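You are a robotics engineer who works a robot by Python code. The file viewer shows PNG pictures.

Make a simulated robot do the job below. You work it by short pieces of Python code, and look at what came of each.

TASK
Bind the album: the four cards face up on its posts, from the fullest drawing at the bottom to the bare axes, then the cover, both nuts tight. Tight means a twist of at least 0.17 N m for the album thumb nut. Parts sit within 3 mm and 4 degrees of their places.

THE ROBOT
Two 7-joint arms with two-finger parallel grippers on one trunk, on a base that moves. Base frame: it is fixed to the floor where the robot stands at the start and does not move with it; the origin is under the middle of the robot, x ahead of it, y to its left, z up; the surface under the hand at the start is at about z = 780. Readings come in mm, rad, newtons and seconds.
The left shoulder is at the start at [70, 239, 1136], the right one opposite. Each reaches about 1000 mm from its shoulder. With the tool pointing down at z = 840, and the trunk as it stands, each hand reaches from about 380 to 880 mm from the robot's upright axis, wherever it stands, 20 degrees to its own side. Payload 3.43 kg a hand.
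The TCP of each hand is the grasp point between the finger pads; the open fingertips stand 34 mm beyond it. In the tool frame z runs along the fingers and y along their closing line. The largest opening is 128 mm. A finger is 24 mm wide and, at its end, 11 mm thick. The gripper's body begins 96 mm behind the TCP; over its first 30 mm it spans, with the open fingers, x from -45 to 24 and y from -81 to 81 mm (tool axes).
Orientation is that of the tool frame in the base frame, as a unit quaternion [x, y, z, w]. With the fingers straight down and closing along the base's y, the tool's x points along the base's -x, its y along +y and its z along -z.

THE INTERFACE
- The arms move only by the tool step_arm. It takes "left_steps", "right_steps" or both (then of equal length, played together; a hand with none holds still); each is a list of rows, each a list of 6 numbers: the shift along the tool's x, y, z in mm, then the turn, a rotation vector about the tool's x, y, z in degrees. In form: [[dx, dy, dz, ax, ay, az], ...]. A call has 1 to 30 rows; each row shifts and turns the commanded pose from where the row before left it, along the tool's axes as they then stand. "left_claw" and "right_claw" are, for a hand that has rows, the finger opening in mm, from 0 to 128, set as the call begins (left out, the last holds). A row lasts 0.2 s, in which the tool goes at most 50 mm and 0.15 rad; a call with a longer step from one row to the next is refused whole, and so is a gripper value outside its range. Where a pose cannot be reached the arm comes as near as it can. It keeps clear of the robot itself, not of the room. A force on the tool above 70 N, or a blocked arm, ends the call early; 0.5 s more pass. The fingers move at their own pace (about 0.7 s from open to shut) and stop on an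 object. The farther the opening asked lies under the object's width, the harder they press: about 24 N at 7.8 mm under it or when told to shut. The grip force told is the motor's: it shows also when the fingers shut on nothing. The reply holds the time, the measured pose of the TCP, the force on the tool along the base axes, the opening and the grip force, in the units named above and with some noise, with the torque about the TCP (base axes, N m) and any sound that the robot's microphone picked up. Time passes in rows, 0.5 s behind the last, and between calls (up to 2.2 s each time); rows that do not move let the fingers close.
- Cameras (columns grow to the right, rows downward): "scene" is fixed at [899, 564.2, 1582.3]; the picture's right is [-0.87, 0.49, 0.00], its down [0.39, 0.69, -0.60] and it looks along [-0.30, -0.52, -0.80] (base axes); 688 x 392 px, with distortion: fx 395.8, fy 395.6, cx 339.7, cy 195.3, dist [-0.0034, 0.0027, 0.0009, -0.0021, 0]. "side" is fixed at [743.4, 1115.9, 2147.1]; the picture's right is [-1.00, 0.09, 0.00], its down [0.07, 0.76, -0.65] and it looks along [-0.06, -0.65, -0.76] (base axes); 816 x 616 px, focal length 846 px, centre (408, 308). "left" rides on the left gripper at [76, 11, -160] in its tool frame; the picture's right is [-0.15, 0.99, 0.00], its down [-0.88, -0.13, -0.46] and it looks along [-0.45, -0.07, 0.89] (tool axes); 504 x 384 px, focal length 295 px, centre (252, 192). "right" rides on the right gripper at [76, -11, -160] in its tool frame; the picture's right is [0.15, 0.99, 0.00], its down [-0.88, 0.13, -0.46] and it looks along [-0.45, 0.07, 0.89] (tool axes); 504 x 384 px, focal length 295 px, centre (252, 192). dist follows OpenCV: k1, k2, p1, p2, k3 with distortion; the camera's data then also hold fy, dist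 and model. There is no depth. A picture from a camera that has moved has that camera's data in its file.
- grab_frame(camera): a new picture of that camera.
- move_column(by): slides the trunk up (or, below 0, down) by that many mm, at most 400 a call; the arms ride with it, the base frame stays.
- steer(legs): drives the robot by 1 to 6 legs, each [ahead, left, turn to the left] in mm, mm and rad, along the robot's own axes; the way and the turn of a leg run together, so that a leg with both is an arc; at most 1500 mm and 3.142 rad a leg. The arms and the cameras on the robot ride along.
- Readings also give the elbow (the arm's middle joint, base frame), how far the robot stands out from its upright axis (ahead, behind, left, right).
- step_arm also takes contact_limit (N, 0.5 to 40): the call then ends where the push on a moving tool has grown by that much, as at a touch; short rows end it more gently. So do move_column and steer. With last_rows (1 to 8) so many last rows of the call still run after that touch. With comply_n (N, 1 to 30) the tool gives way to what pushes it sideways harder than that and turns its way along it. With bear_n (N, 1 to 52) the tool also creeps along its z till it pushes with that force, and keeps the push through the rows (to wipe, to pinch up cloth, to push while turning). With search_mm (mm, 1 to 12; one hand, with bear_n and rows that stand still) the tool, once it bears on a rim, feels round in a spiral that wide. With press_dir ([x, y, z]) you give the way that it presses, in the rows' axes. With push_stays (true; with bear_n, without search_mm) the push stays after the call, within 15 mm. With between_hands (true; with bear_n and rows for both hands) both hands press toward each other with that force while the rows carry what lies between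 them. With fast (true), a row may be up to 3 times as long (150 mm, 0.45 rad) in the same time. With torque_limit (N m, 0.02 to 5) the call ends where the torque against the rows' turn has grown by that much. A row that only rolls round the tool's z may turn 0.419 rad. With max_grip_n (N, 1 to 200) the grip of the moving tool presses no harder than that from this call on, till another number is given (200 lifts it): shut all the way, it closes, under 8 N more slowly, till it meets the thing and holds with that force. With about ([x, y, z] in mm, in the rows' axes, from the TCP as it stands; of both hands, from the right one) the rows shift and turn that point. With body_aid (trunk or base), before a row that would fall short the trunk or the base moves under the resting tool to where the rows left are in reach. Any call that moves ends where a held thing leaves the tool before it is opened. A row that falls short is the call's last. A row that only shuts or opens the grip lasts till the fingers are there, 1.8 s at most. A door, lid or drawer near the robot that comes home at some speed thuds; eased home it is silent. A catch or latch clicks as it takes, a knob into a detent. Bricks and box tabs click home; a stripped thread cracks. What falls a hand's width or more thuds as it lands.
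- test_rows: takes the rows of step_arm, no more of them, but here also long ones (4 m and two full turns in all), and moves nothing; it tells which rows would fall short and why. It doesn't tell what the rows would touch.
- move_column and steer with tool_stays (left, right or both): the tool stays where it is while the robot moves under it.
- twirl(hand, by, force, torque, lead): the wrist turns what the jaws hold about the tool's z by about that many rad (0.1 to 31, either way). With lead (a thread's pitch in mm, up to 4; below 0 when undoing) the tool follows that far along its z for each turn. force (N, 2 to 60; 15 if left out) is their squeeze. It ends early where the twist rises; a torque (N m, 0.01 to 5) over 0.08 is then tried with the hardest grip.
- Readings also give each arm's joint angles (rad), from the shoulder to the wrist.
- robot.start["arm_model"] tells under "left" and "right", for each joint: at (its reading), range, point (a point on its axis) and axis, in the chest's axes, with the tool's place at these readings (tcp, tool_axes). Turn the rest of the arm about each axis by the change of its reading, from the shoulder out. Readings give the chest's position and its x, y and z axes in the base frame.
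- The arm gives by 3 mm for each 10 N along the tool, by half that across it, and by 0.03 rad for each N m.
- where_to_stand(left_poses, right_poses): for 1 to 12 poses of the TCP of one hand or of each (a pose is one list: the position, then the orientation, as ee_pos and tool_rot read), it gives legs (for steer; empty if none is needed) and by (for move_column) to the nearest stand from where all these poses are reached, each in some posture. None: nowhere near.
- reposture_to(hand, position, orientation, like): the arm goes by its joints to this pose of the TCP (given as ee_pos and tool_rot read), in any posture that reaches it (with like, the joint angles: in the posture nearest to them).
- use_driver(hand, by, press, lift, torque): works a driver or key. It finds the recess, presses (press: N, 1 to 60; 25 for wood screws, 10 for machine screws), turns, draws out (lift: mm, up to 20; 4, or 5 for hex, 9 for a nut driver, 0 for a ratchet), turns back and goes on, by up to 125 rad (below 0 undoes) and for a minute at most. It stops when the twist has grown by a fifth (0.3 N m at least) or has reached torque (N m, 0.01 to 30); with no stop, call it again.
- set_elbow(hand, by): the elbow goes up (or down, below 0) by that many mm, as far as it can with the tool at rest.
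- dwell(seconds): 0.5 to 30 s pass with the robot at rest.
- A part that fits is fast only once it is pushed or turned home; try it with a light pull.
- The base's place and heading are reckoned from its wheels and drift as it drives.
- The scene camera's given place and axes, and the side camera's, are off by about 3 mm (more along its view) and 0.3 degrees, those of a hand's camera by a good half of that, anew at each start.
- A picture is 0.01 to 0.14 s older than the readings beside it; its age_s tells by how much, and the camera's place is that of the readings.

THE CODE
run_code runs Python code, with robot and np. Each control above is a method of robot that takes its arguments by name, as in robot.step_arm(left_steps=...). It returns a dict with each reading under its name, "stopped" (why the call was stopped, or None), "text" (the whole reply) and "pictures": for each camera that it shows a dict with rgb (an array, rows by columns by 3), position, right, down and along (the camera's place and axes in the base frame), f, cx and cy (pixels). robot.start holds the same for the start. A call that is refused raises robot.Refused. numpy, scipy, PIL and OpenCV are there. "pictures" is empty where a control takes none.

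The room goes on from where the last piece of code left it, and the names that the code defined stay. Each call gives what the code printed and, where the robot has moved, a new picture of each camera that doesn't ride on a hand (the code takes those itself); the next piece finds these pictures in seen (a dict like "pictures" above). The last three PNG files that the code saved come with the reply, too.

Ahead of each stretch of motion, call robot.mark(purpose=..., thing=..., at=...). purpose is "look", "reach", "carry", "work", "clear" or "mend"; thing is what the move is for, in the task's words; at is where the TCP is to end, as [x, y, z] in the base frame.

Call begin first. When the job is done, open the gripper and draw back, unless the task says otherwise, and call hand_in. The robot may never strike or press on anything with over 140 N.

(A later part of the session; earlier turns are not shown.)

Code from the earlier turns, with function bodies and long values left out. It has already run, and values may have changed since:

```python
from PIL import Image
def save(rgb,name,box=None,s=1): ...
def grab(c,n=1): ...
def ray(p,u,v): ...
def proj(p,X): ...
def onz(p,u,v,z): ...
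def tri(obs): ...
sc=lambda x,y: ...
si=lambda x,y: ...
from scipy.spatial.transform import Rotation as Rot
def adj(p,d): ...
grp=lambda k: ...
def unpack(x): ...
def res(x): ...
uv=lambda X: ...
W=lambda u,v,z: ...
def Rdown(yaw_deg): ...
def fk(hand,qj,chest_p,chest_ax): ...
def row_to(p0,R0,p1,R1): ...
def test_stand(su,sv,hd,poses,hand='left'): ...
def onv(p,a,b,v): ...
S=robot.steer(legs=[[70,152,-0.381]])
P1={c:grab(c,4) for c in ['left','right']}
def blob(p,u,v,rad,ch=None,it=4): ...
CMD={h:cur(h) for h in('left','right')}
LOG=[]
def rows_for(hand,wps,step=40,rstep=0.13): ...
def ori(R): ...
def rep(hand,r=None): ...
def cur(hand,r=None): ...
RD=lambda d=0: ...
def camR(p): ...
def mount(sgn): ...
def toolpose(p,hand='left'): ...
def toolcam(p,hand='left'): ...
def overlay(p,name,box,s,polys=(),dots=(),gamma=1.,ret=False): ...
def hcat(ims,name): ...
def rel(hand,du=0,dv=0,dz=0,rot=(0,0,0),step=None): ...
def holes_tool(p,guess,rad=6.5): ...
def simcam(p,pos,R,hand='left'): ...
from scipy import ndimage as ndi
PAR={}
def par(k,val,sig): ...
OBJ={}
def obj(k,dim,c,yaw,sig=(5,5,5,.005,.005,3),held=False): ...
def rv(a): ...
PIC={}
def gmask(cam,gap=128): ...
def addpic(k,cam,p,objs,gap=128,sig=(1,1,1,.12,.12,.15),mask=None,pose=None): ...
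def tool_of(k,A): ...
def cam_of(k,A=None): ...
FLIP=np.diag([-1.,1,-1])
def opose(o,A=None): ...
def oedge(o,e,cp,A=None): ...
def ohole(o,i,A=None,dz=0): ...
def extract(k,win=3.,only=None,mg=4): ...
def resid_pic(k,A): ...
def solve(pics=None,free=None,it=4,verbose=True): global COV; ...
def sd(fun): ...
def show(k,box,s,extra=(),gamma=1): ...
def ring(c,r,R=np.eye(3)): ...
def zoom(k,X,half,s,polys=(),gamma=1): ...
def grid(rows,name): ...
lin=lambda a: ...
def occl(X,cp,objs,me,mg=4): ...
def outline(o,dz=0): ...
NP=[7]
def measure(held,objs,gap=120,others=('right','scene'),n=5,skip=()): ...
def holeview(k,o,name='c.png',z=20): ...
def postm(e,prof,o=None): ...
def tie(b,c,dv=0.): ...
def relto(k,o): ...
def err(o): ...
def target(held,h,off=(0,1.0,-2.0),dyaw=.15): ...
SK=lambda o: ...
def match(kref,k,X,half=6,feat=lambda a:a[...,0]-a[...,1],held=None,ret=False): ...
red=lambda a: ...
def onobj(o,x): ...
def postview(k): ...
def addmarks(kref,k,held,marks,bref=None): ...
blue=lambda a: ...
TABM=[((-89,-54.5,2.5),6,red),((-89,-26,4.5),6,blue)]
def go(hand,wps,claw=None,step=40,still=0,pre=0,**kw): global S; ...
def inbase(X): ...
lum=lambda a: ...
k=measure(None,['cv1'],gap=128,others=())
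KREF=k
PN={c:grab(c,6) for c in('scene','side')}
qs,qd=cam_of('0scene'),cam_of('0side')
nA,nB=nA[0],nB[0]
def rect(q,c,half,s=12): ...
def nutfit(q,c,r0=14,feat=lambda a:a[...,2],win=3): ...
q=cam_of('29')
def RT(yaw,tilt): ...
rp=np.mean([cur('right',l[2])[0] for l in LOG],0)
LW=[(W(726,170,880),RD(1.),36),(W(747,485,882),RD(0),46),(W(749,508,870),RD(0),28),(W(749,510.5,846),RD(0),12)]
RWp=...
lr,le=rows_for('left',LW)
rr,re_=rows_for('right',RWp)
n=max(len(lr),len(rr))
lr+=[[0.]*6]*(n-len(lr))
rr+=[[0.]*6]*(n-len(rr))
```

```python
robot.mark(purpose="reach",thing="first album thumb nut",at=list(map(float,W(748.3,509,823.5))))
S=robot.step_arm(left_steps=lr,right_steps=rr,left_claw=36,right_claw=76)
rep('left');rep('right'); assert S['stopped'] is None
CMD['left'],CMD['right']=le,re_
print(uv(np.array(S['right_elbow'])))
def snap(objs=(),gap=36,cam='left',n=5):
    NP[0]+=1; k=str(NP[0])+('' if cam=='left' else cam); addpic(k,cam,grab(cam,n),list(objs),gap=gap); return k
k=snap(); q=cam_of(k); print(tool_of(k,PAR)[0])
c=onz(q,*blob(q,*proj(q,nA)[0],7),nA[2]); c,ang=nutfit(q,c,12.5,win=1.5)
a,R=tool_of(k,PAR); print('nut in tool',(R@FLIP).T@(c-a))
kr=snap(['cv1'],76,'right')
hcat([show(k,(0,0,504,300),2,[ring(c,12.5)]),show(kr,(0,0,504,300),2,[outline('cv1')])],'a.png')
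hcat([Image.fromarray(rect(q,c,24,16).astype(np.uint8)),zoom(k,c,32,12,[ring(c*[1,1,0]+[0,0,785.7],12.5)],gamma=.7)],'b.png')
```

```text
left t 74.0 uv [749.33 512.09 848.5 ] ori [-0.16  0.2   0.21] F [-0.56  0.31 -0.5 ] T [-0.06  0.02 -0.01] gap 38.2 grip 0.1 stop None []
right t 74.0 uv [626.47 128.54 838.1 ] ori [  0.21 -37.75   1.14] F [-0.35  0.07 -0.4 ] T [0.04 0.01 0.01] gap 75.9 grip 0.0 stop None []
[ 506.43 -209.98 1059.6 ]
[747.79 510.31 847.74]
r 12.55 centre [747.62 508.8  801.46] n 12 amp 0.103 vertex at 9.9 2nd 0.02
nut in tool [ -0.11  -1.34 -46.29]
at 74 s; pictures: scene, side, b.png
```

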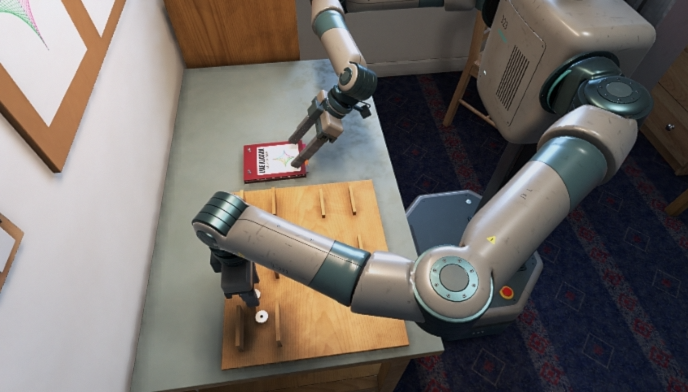

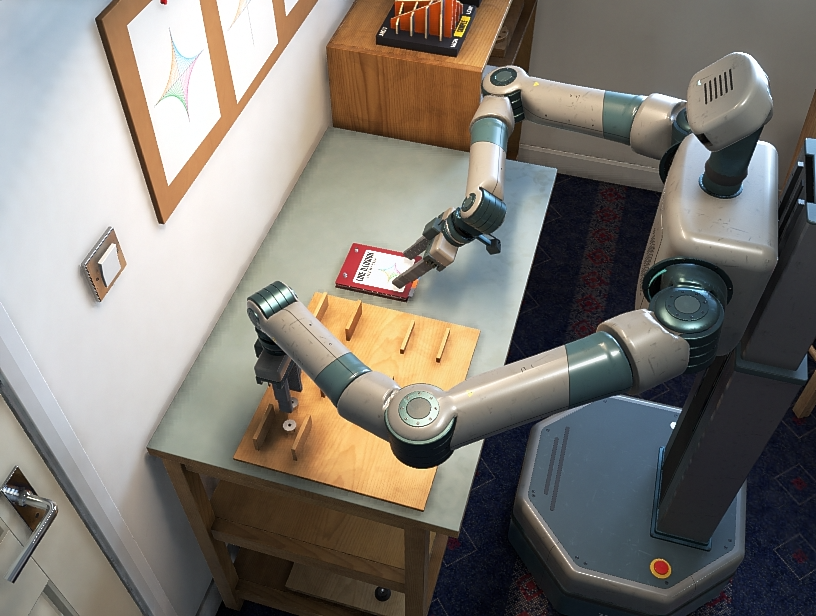

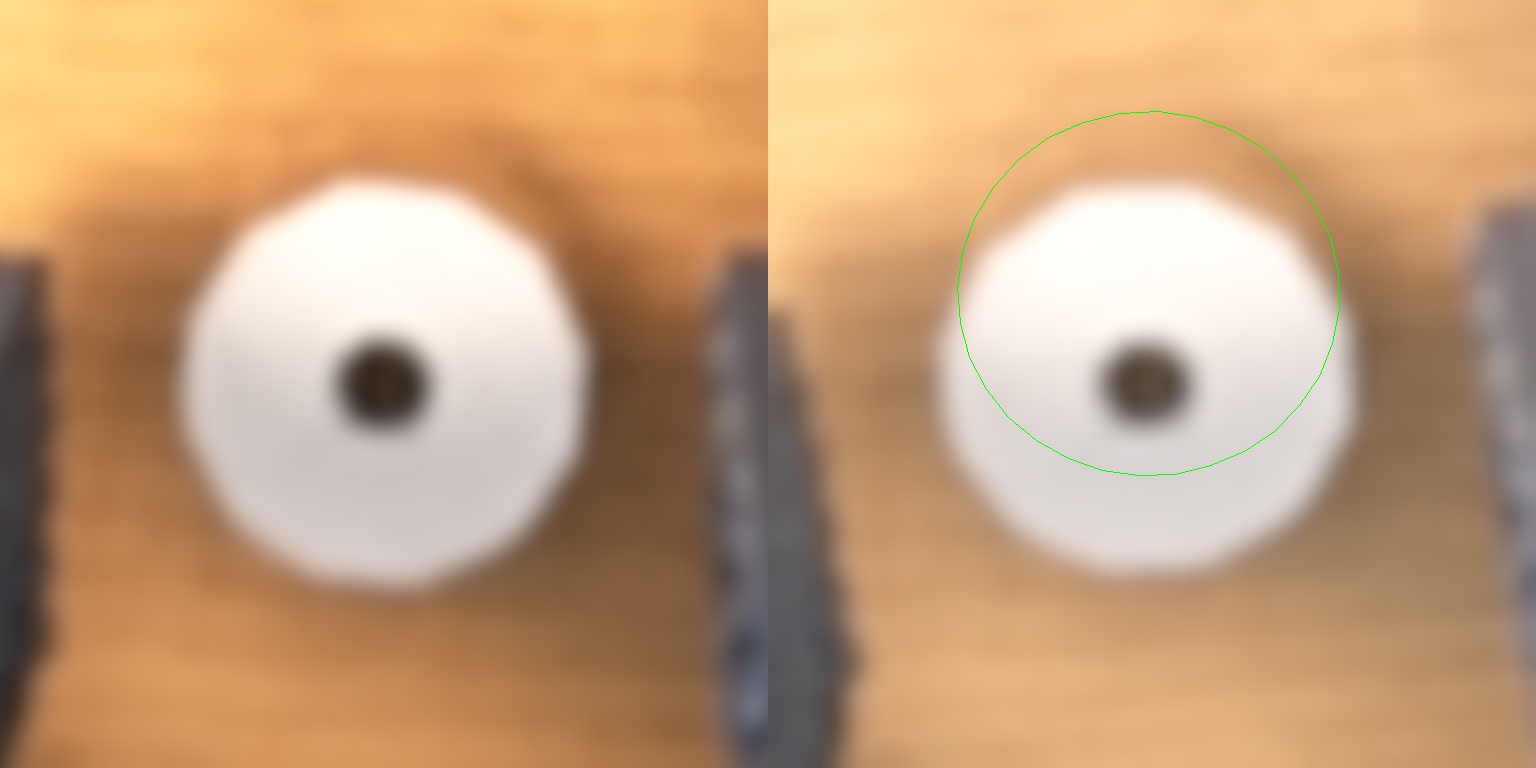

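View /workdir/runs/start0/a.png

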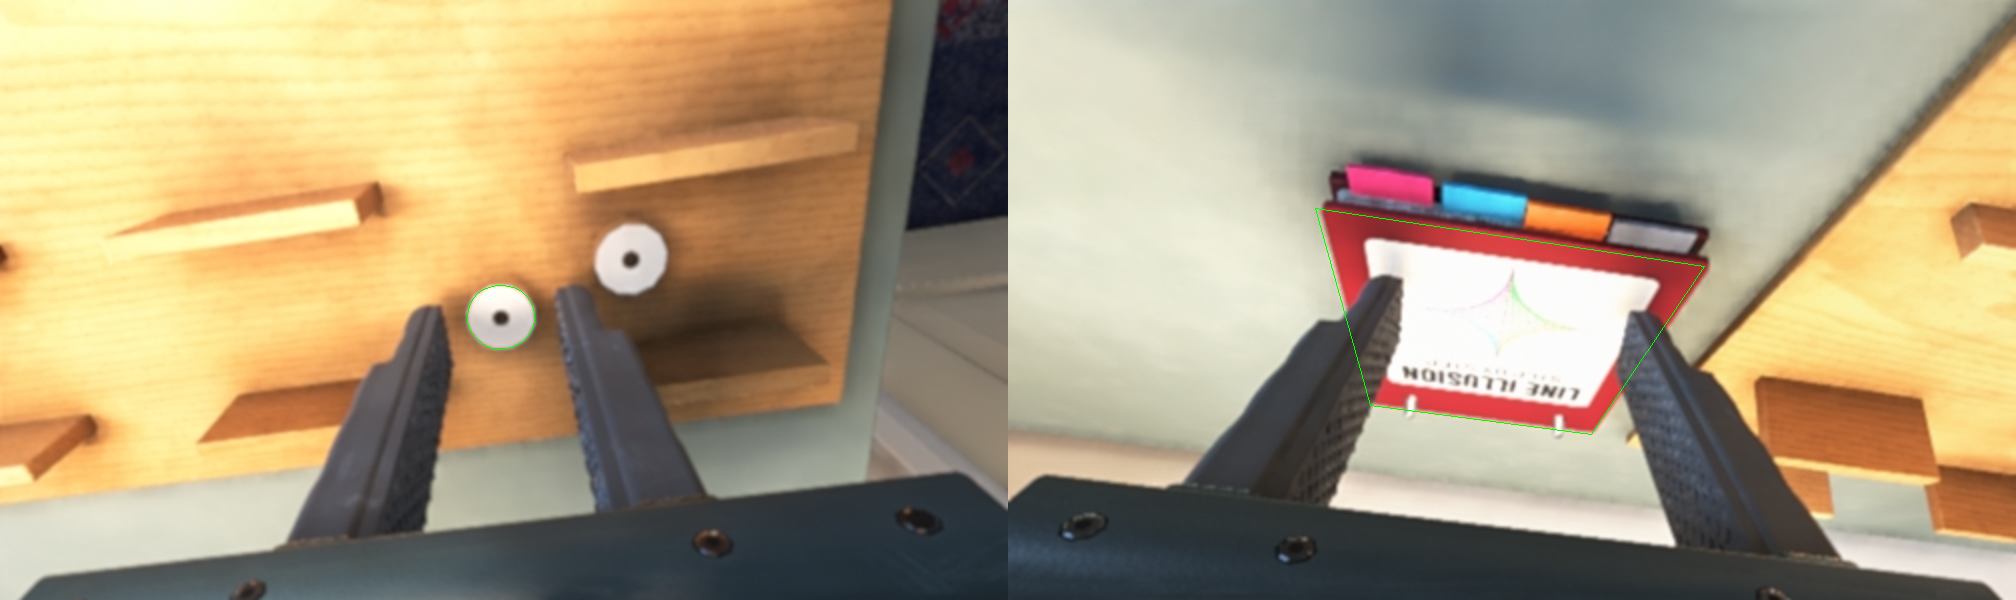

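```python
a,R=tool_of(k,PAR); g=S['left_finger_gap']/2
fing=[[a+R@np.array(x) for x in[(12,s*g-.55,-30),(12,s*g-.55,34),(-12,s*g-.55,34),(-12,s*g-.55,-30)]] for s in(1,-1)]
overlay(cam_of(k),'a.png',(200,120,310,220),11,fing,gamma=.7)
print(PAR['m_left'])
```

```text
[ 0.36 -0.31  1.45 -0.   -0.05 -0.07]
at 74 s; pictures: a.png
```

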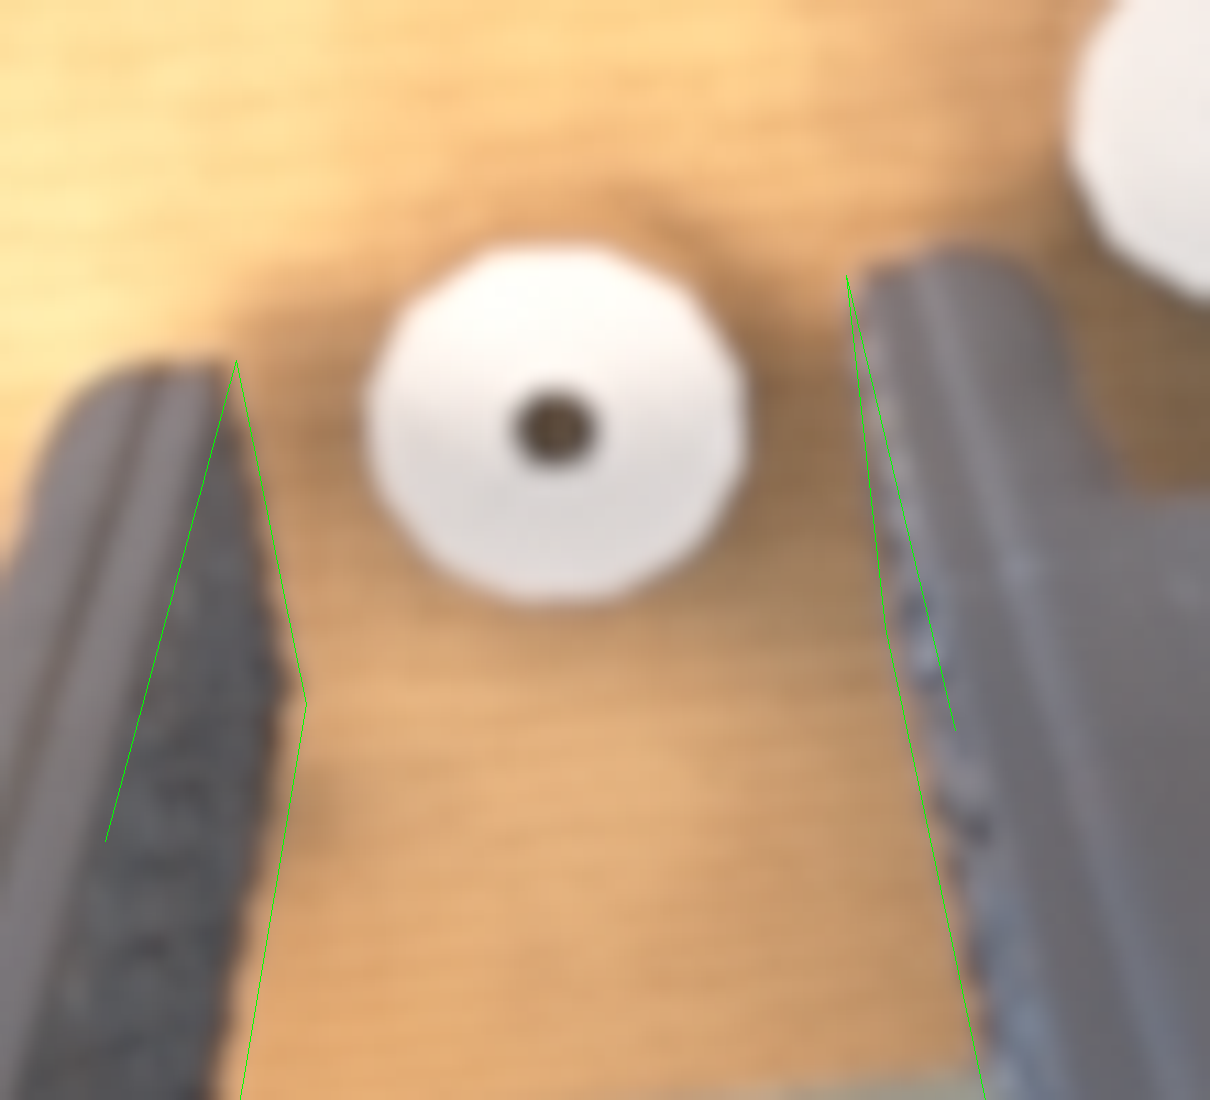

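```python
go('left',[rel('left',.2,-.8,-11,(0,0,-5.2)),rel('left',.2,-.8,-23.6,(0,0,-5.2))],step=13)
def nut_in_tool(k,zt=None,zw=None):
    q=cam_of(k); a,R=tool_of(k,PAR); zw=zw or a[2]-zt
    g=a+(R@FLIP)@[0,-.5,zw-a[2]]
    c=onz(q,*blob(q,*proj(q,g)[0],7.5),zw); print(' hole',(R@FLIP).T@(c-a)); c,ang=nutfit(q,c,12.5,win=1.5)
    print(' nut in tool',(R@FLIP).T@(c-a),'tool',a); return c
k=snap(); c=nut_in_tool(k,zw=801.3)
zoom(k,c,45,10).save('a.png')
```

```text
left t 75.7 uv [748.14 508.37 821.3 ] ori [-0.32 -0.18 -5.18] F [-0.01  1.62  1.2 ] T [ 0.09  0.02 -0.03] gap 35.4 grip 0.5 stop None []
 hole [  0.18   1.66 -22.1 ]
r 12.57 centre [748.47 509.35 801.3 ] n 12 amp 0.131 vertex at 9.8 2nd 0.1
 nut in tool [  0.31   1.61 -22.1 ] tool [747.91 507.86 823.41]
at 76 s; pictures: scene, side, a.png
```

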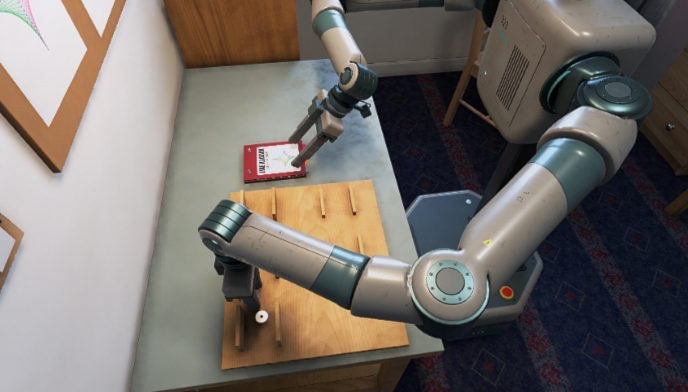

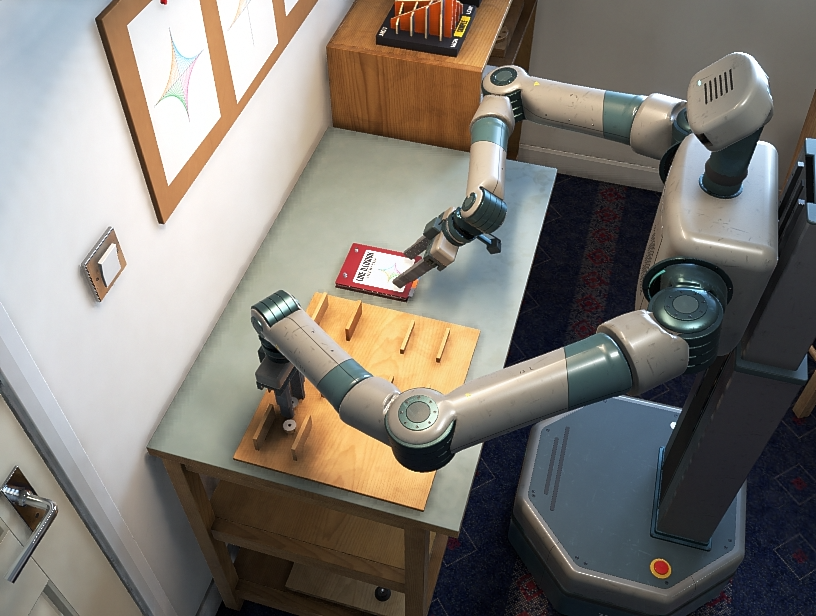

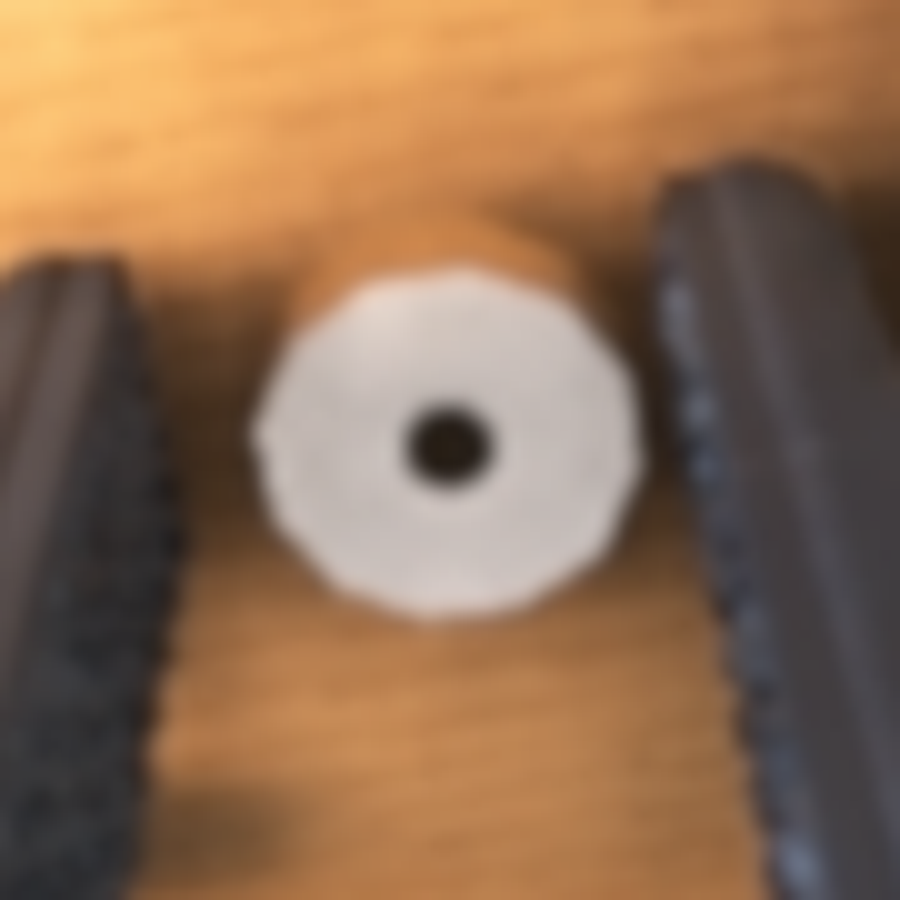

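```python
go('left',[rel('left',.3,1.7,2.0,(.2,.1,0))],claw=0,still=2,max_grip_n=20)
k=snap(gap=25); c=nut_in_tool(k,zw=801.3)
zoom(k,c,45,10).save('a.png')
```

```text
left t 77.0 uv [747.8  509.21 824.3 ] ori [ 0.11  0.02 -5.29] F [0.02 0.76 0.3 ] T [-0.01  0.01 -0.01] gap 22.7 grip 18.7 stop None []
 hole [  0.71  -0.61 -23.56]
r 12.41 centre [747.57 507.37 801.3 ] n 6 amp 0.142 vertex at -9.6 2nd 0.22
 nut in tool [  0.8   -0.63 -23.56] tool [746.79 507.99 824.86]
at 77 s; pictures: scene, side, a.png
```

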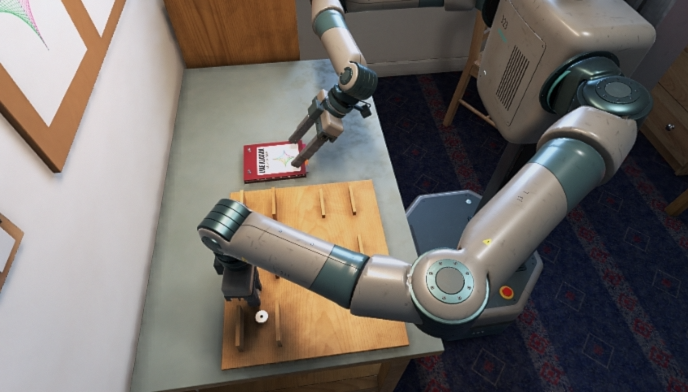

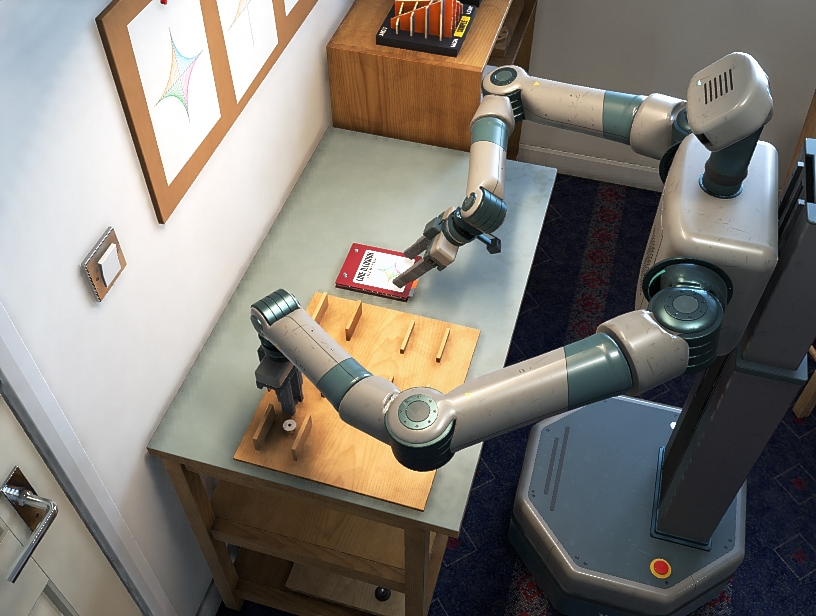

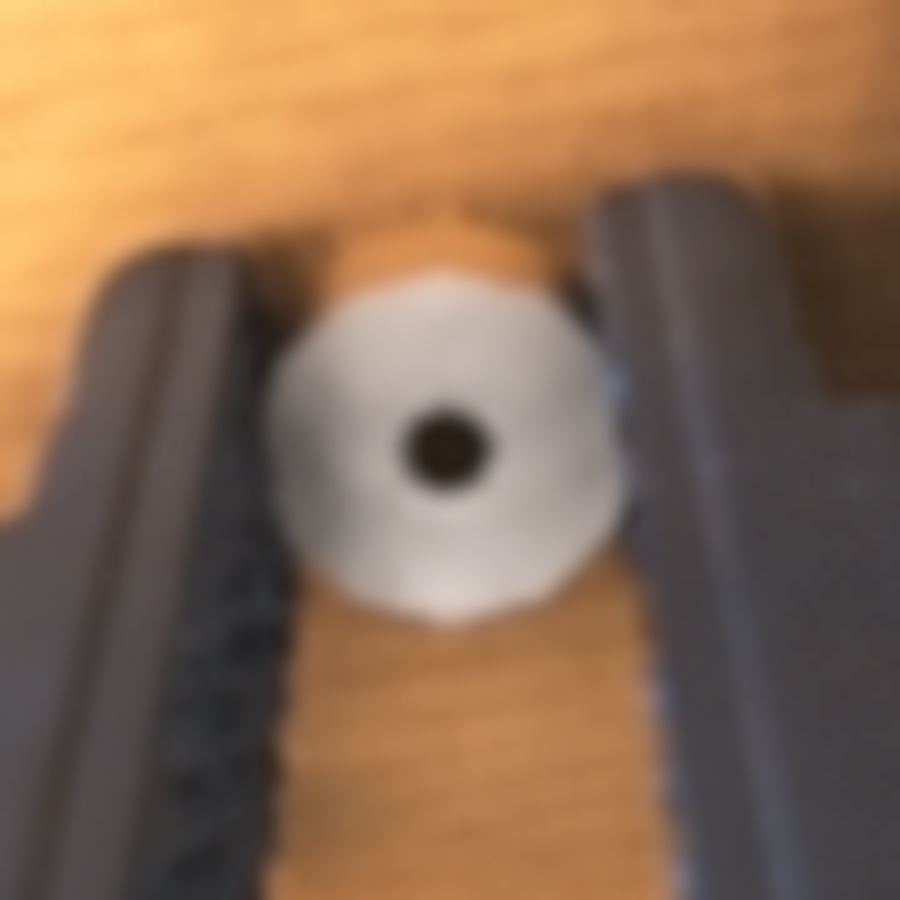

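```python
robot.mark(purpose="work",thing="album (hold it down)",at=list(map(float,W(626.5,127,829))))
pdn=list(map(float,CMD['right'][1].inv().apply([0,0,-1])))
go('right',[],still=2,bear_n=12,press_dir=pdn,push_stays=True)
print(S['text'][-700:])
robot.mark(purpose="carry",thing="first album thumb nut",at=list(map(float,W(766,89,842))))
pR=ohole('cv1',0); print(pR)
go('left',[rel('left',0,0,20,step=20),(W(748,503,874),RD(-4),34),(W(748,470,884),RD(-3),36),(W(764,112,886),RD(1),46),(W(765.5,92,880),RD(1),22)],still=1)
rep('right')
obj('cv2','d_cov',PAR['o_cv1'][:3],PAR['o_cv1'][5],(2,2,.6,.15,.15,1))
k=measure(None,['cv2'],gap=23,others=())
kr=snap(['cv2'],76,'right')
hcat([show(k,(0,0,504,300),2,[outline('cv2')]),show(kr,(0,0,504,300),2,[outline('cv2')])],'a.png')
a,R=tool_of(k,PAR); c=nut_in_tool(k,zt=23.6)
hcat([zoom(k,c,45,10,[ring(ohole('cv2',0,dz=10),3)]),zoom(kr,ohole('cv2',0,dz=25),30,15)],'b.png')
```

```text
right t 77.8 uv [625.56 128.39 830.  ] ori [  0.32 -37.73   1.14] F [-0.09 -0.04 -0.5 ] T [ 0.02 -0.02 -0.01] gap 75.9 grip 0.0 stop None []
[628.1, -115.3, 830.0]
right_tool_rot: [0.171, 0.931, -0.059, 0.318]
right_contact_force: [-0.1, 0.0, -0.5]
right_mean force: [0.41, -0.12, 0.03]
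right_still pressing with: 12
right_wrist_torque: [0.01, -0.03, -0.01]
right_finger_gap: 75.9
right_gripper_force: 0.0
right_joint angles: [1.374, 0.428, -1.698, 2.142, -2.487, 1.611, -1.398]
right_elbow: [389.2, -386.7, 1055.0]
right joints allow a turn about the tool's z of: [5.061, -2.269]
trunk travel left (down, up): [-617.0, 323.0]
robot x, y, heading: [95.6, 145.8, -0.364]
stands out: [772.0, 299.0, 564.0, 454.0]
chest position: [100.9, 142.7, 1136.6]
chest axes: [[0.9336, -0.3584, -0.0046], [0.3584, 0.9336, -0.0008], [0.0046, -0.0009, 1.0]]
[766.08  89.16 794.52]
left t 81.4 uv [768.01  89.74 881.2 ] ori [-0.07 -0.25  1.13] F [-0.59 -0.13 -0.2 ] T [-0.02 -0.02 -0.03] gap 22.7 grip 19.2 stop None []
right t 81.4 uv [626.08 128.7  829.6 ] ori [  0.57 -38.43   1.21] F [-0.45  1.11 12.9 ] T [-0.08 -0.13 -0.02] gap 75.6 grip 0.0 stop None []
{'40': (3, 0.09)}
tool [766.65  88.77 880.76] cmd [765.5  92.  880. ] dp [ 0.13  0.35  0.27  0.01 -0.   -0.01]
 hole [  0.76  -0.66 -23.61]
r 12.4 centre [767.66  88.27 857.16] n 5 amp 0.198 vertex at -0.1 2nd 0.13
 nut in tool [  0.85  -0.51 -23.61] tool [766.65  88.77 880.76]
at 81 s; pictures: scene, side, b.png
```

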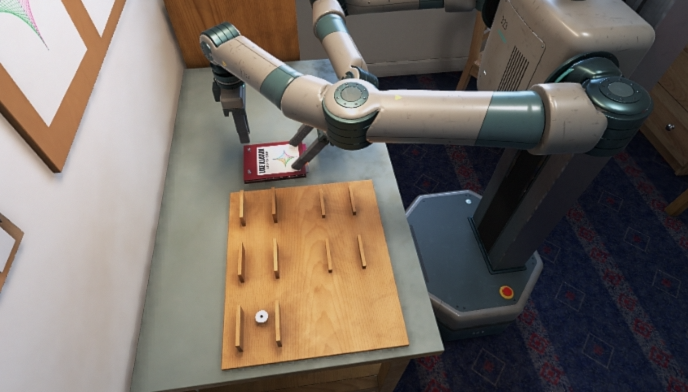

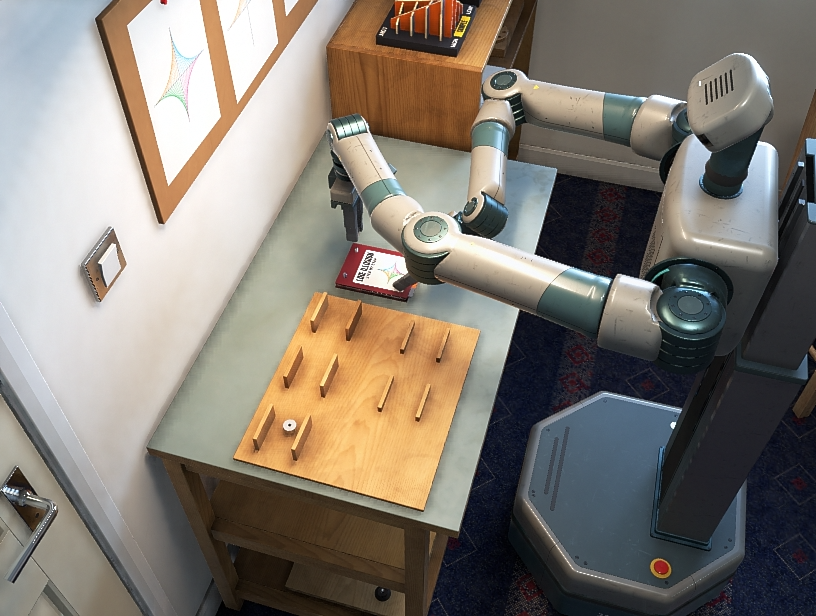

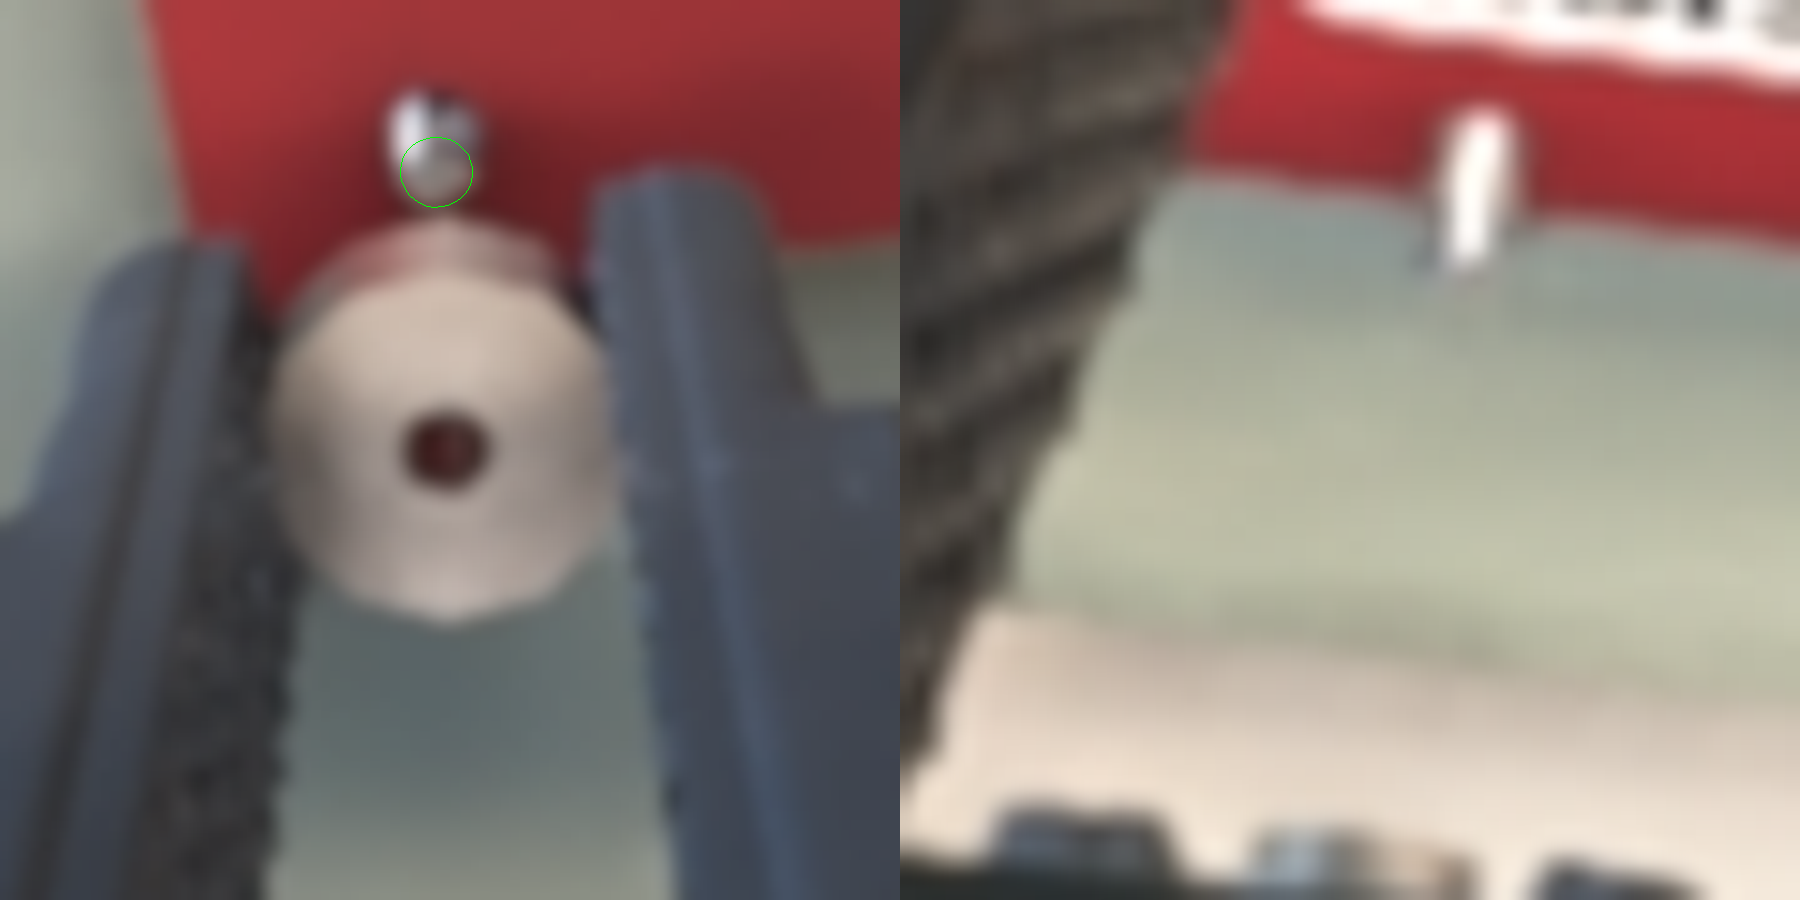

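```python
NT=np.array([.76,-.62,-23.6])
def nuterr(k,i,cv='cv2'):
    a,R=tool_of(k,PAR); return a+(R@FLIP)@(NT+[0,0,-11.5])-ohole(cv,i,dz=10)
e=nuterr(k,0); print(e,PAR['o_cv2']); KP=k
go('left',[rel('left',-e[0],-e[1],-e[2]+14,(0,.2,0),28),rel('left',-e[0],-e[1],-e[2]+3.5,(0,.2,0),6)],still=1)
k=measure(None,['cv2'],gap=23,others=())
print(sd(lambda:nuterr(k,0)))
kr=snap(['cv2'],76,'right')
hcat([show(k,(0,0,504,300),2,[outline('cv2')]),zoom(kr,ohole('cv2',0,dz=12),30,15)],'a.png')
```

```text
[ 2.17  0.55 41.14] [699.58 126.2  794.53  -0.     0.     1.22]
left t 82.4 uv [765.33  91.03 843.8 ] ori [0.18 0.27 1.13] F [ 0.39  0.37 -0.7 ] T [ 0.01 -0.01  0.  ] gap 22.7 grip 18.7 stop None []
{'42': (3, 0.18)}
tool [764.63  89.23 845.06] cmd [763.33  91.45 842.36] dp [-0.44 -0.41 -0.55 -0.01 -0.01  0.  ]
(array([-0.63,  0.74,  5.29]), array([0.44, 0.41, 0.86]))
at 82 s; pictures: scene, side, a.png
```

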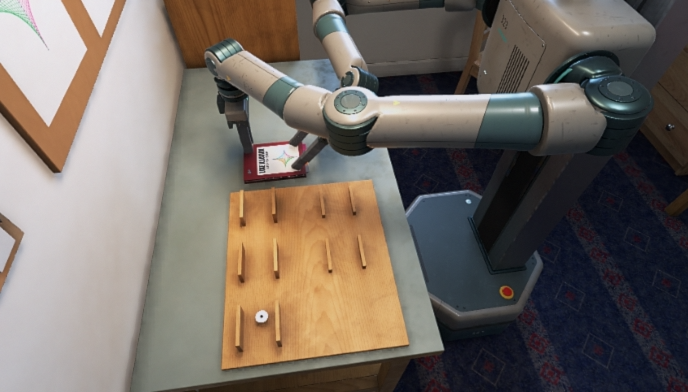

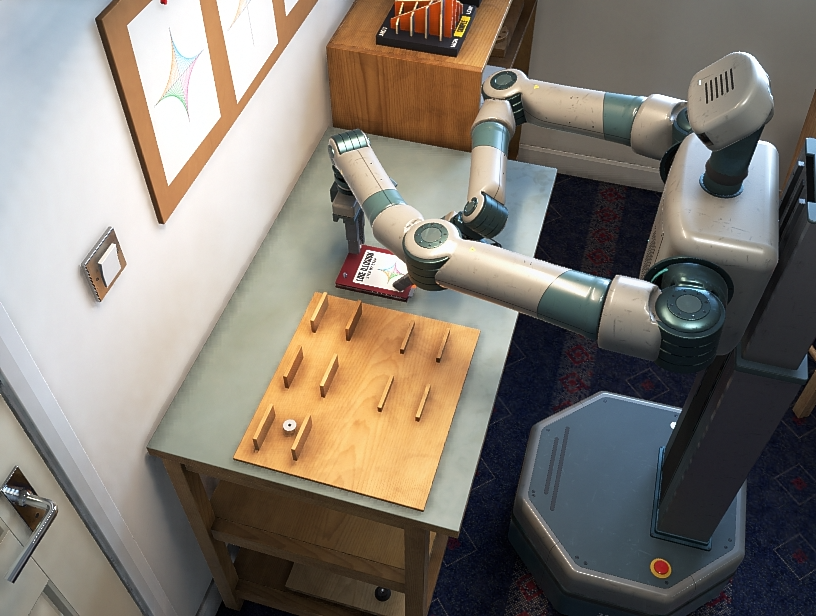

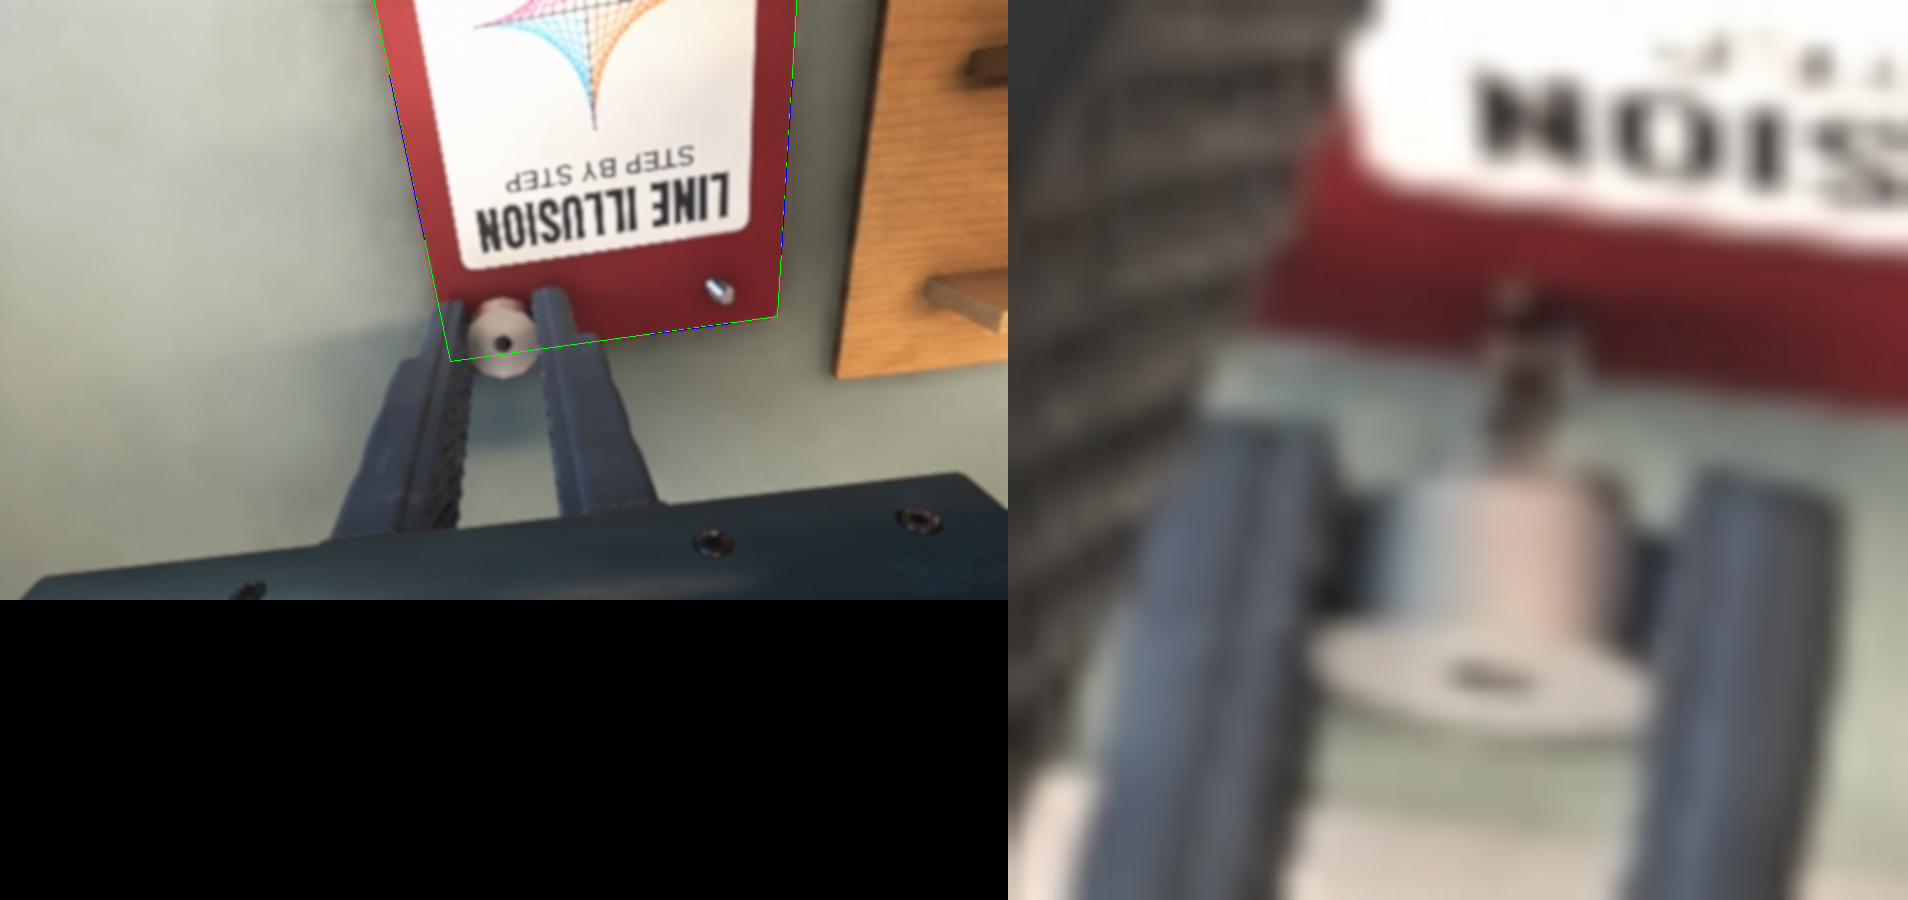

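```python
def fitright(kr,cv='cv2'):
    PIC[kr]['skip']=[(cv,2)]
    for w in(4,1.5): extract(kr,w); solve(it=2,verbose=False)
    print(kr,[(e[0],e[1]) for e in PIC[kr]['edges']],resid_pic(kr,PAR),PAR['p_'+kr],PAR['m_right'])
fitright(kr)
q=cam_of(k); qr=cam_of(kr); a,R=tool_of(k,PAR); g=a+(R@FLIP)@NT
x0=proj(qr,g)[0]; print(x0)
X,e=tri([(q,*blob(q,*proj(q,g)[0],7.5)),(qr,*blob(qr,*x0,2.6))]); print(X,e,(R@FLIP).T@(X-a),ohole('cv2',0))
gg=S['left_finger_gap']/2+1
fing=[[a+R@np.array(x) for x in[(12,s*gg-.55,10),(12,s*gg-.55,34),(12,s*(gg+11)-.55,34)]] for s in(1,-1)]
cc=ohole('cv2',0,dz=14)
hcat([zoom(kr,cc,24,18,[outline('cv2'),ring(X,12.4),ring(X-[0,0,12],12.4),ring(ohole('cv2',0),3),ring(ohole('cv2',0,dz=10),3)]+fing,gamma=.8),zoom(kr,cc,24,18,gamma=.8)],'a.png')
zoom(kr,ohole('cv2',1,dz=5),14,25,[outline('cv2'),ring(ohole('cv2',1),3),ring(ohole('cv2',1,dz=10),3)]).save('b.png')
```

```text
43right [('cv2', 0), ('cv2', 1), ('cv2', 3)] [ 0.47 -0.65  0.05  0.38 -0.09 -0.08] [ 0.25 -2.61 -0.2  -0.02 -0.02 -0.04] [-0.32  2.55  2.62  0.28 -0.2   0.13]
[197.01 230.05]
[764.41  90.09 823.04] [0.008160178235838117, 0.008160178235849913] [ -0.    -0.35 -22.09] [765.7   89.18 794.68]
at 82 s; pictures: a.png, b.png
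```

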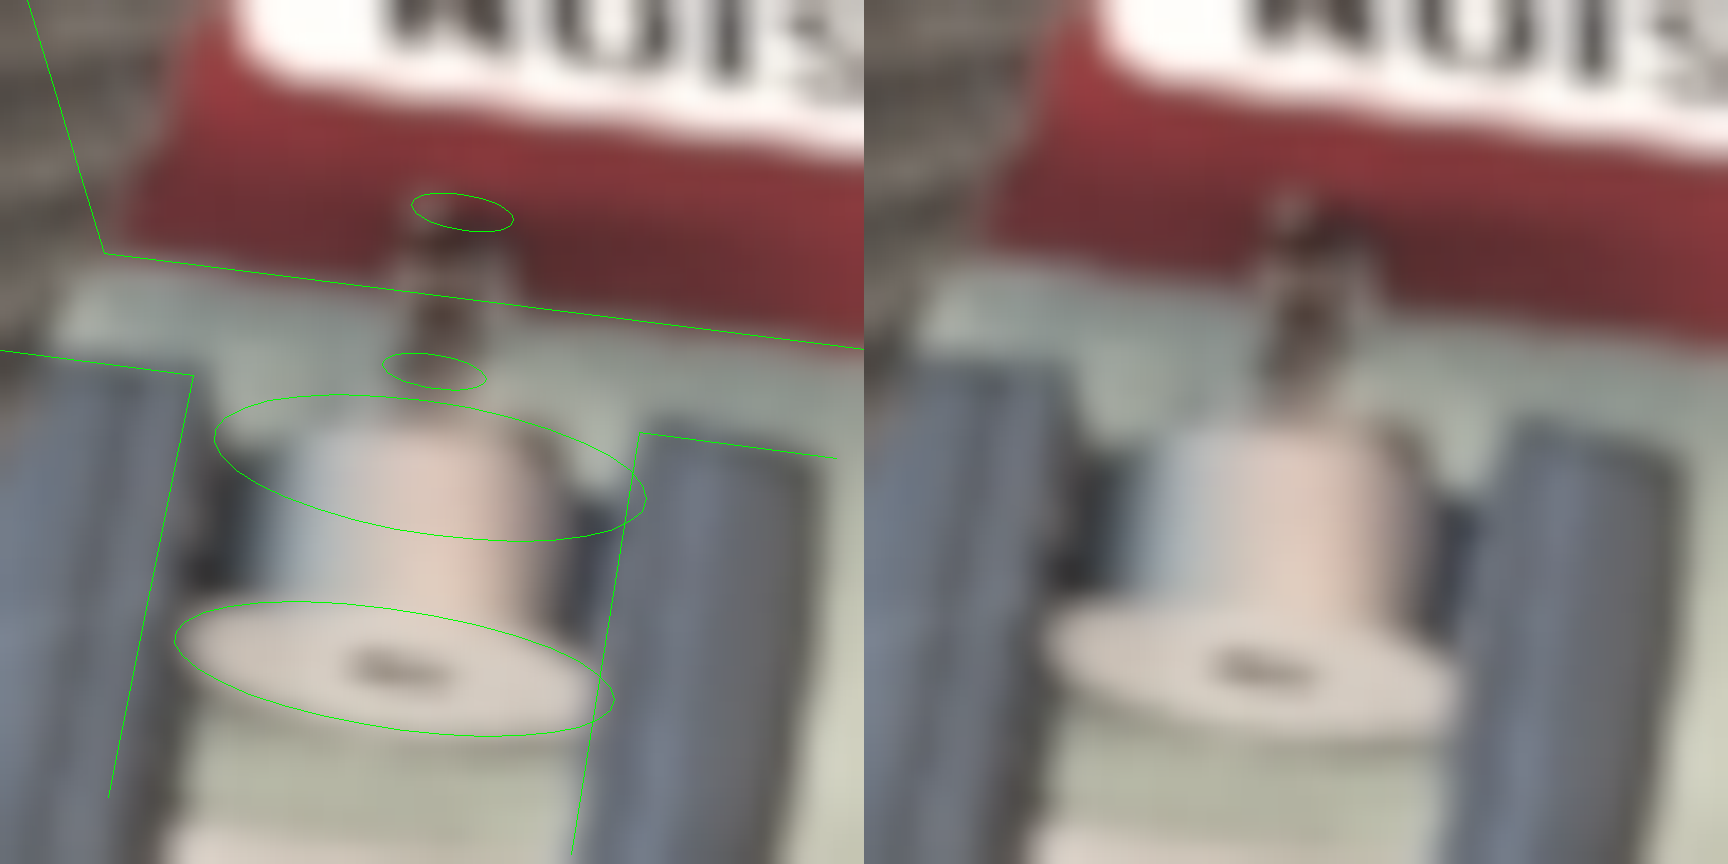

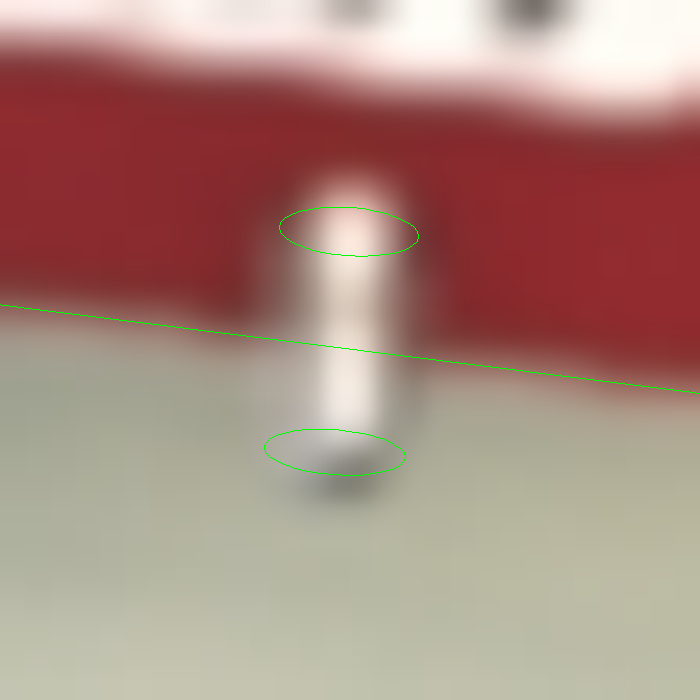

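```python
NT=np.array([0,-.4,-22.1])
def nutcheck(i,cv='cv2',gap=23,pic=True):
    global k,kr
    k=measure(None,[cv],gap=gap,others=()); kr=snap([cv],76,'right'); fitright(kr,cv)
    q=cam_of(k); qr=cam_of(kr); a,R=tool_of(k,PAR); g=a+(R@FLIP)@NT
    X,e=tri([(q,*blob(q,*proj(q,g)[0],7.5)),(qr,*blob(qr,*proj(qr,g)[0],2.6))])
    print('nut top - cover hole',X-ohole(cv,i),'miss',np.round(e,2),'in tool',(R@FLIP).T@(X-a),'| by NT',g-ohole(cv,i))
    if pic: hcat([show(k,(0,0,504,300),2,[outline(cv)]),zoom(kr,ohole(cv,i,dz=14),24,16,[ring(X,12.4)],gamma=.8)],'a.png')
    return X-ohole(cv,i)
go('left',[rel('left',1.2,-.8,-1.5)],still=1)
e=nutcheck(0)
```

```text
left t 83.0 uv [763.46  90.05 843.2 ] ori [0.05 0.36 1.02] F [-0.05 -0.67 -0.6 ] T [-0.01  0.01 -0.02] gap 22.7 grip 18.9 stop None []
{'44': (3, 0.45)}
tool [765.28  89.28 843.57] cmd [764.53  90.65 840.86] dp [ 0.22  0.94  0.16  0.01  0.   -0.08]
45right [('cv2', 0), ('cv2', 1), ('cv2', 3)] [ 0.48 -0.58  0.04  0.25 -0.11 -0.06] [ 0.15 -2.17 -0.18 -0.01 -0.01 -0.03] [-0.25  2.24  2.7   0.26 -0.21  0.13]
nut top - cover hole [-0.66  0.29 27.57] miss [0.33 0.33] in tool [ -0.23  -0.05 -21.36] | by NT [-0.43 -0.05 26.83]
at 83 s; pictures: scene, side, a.png
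```

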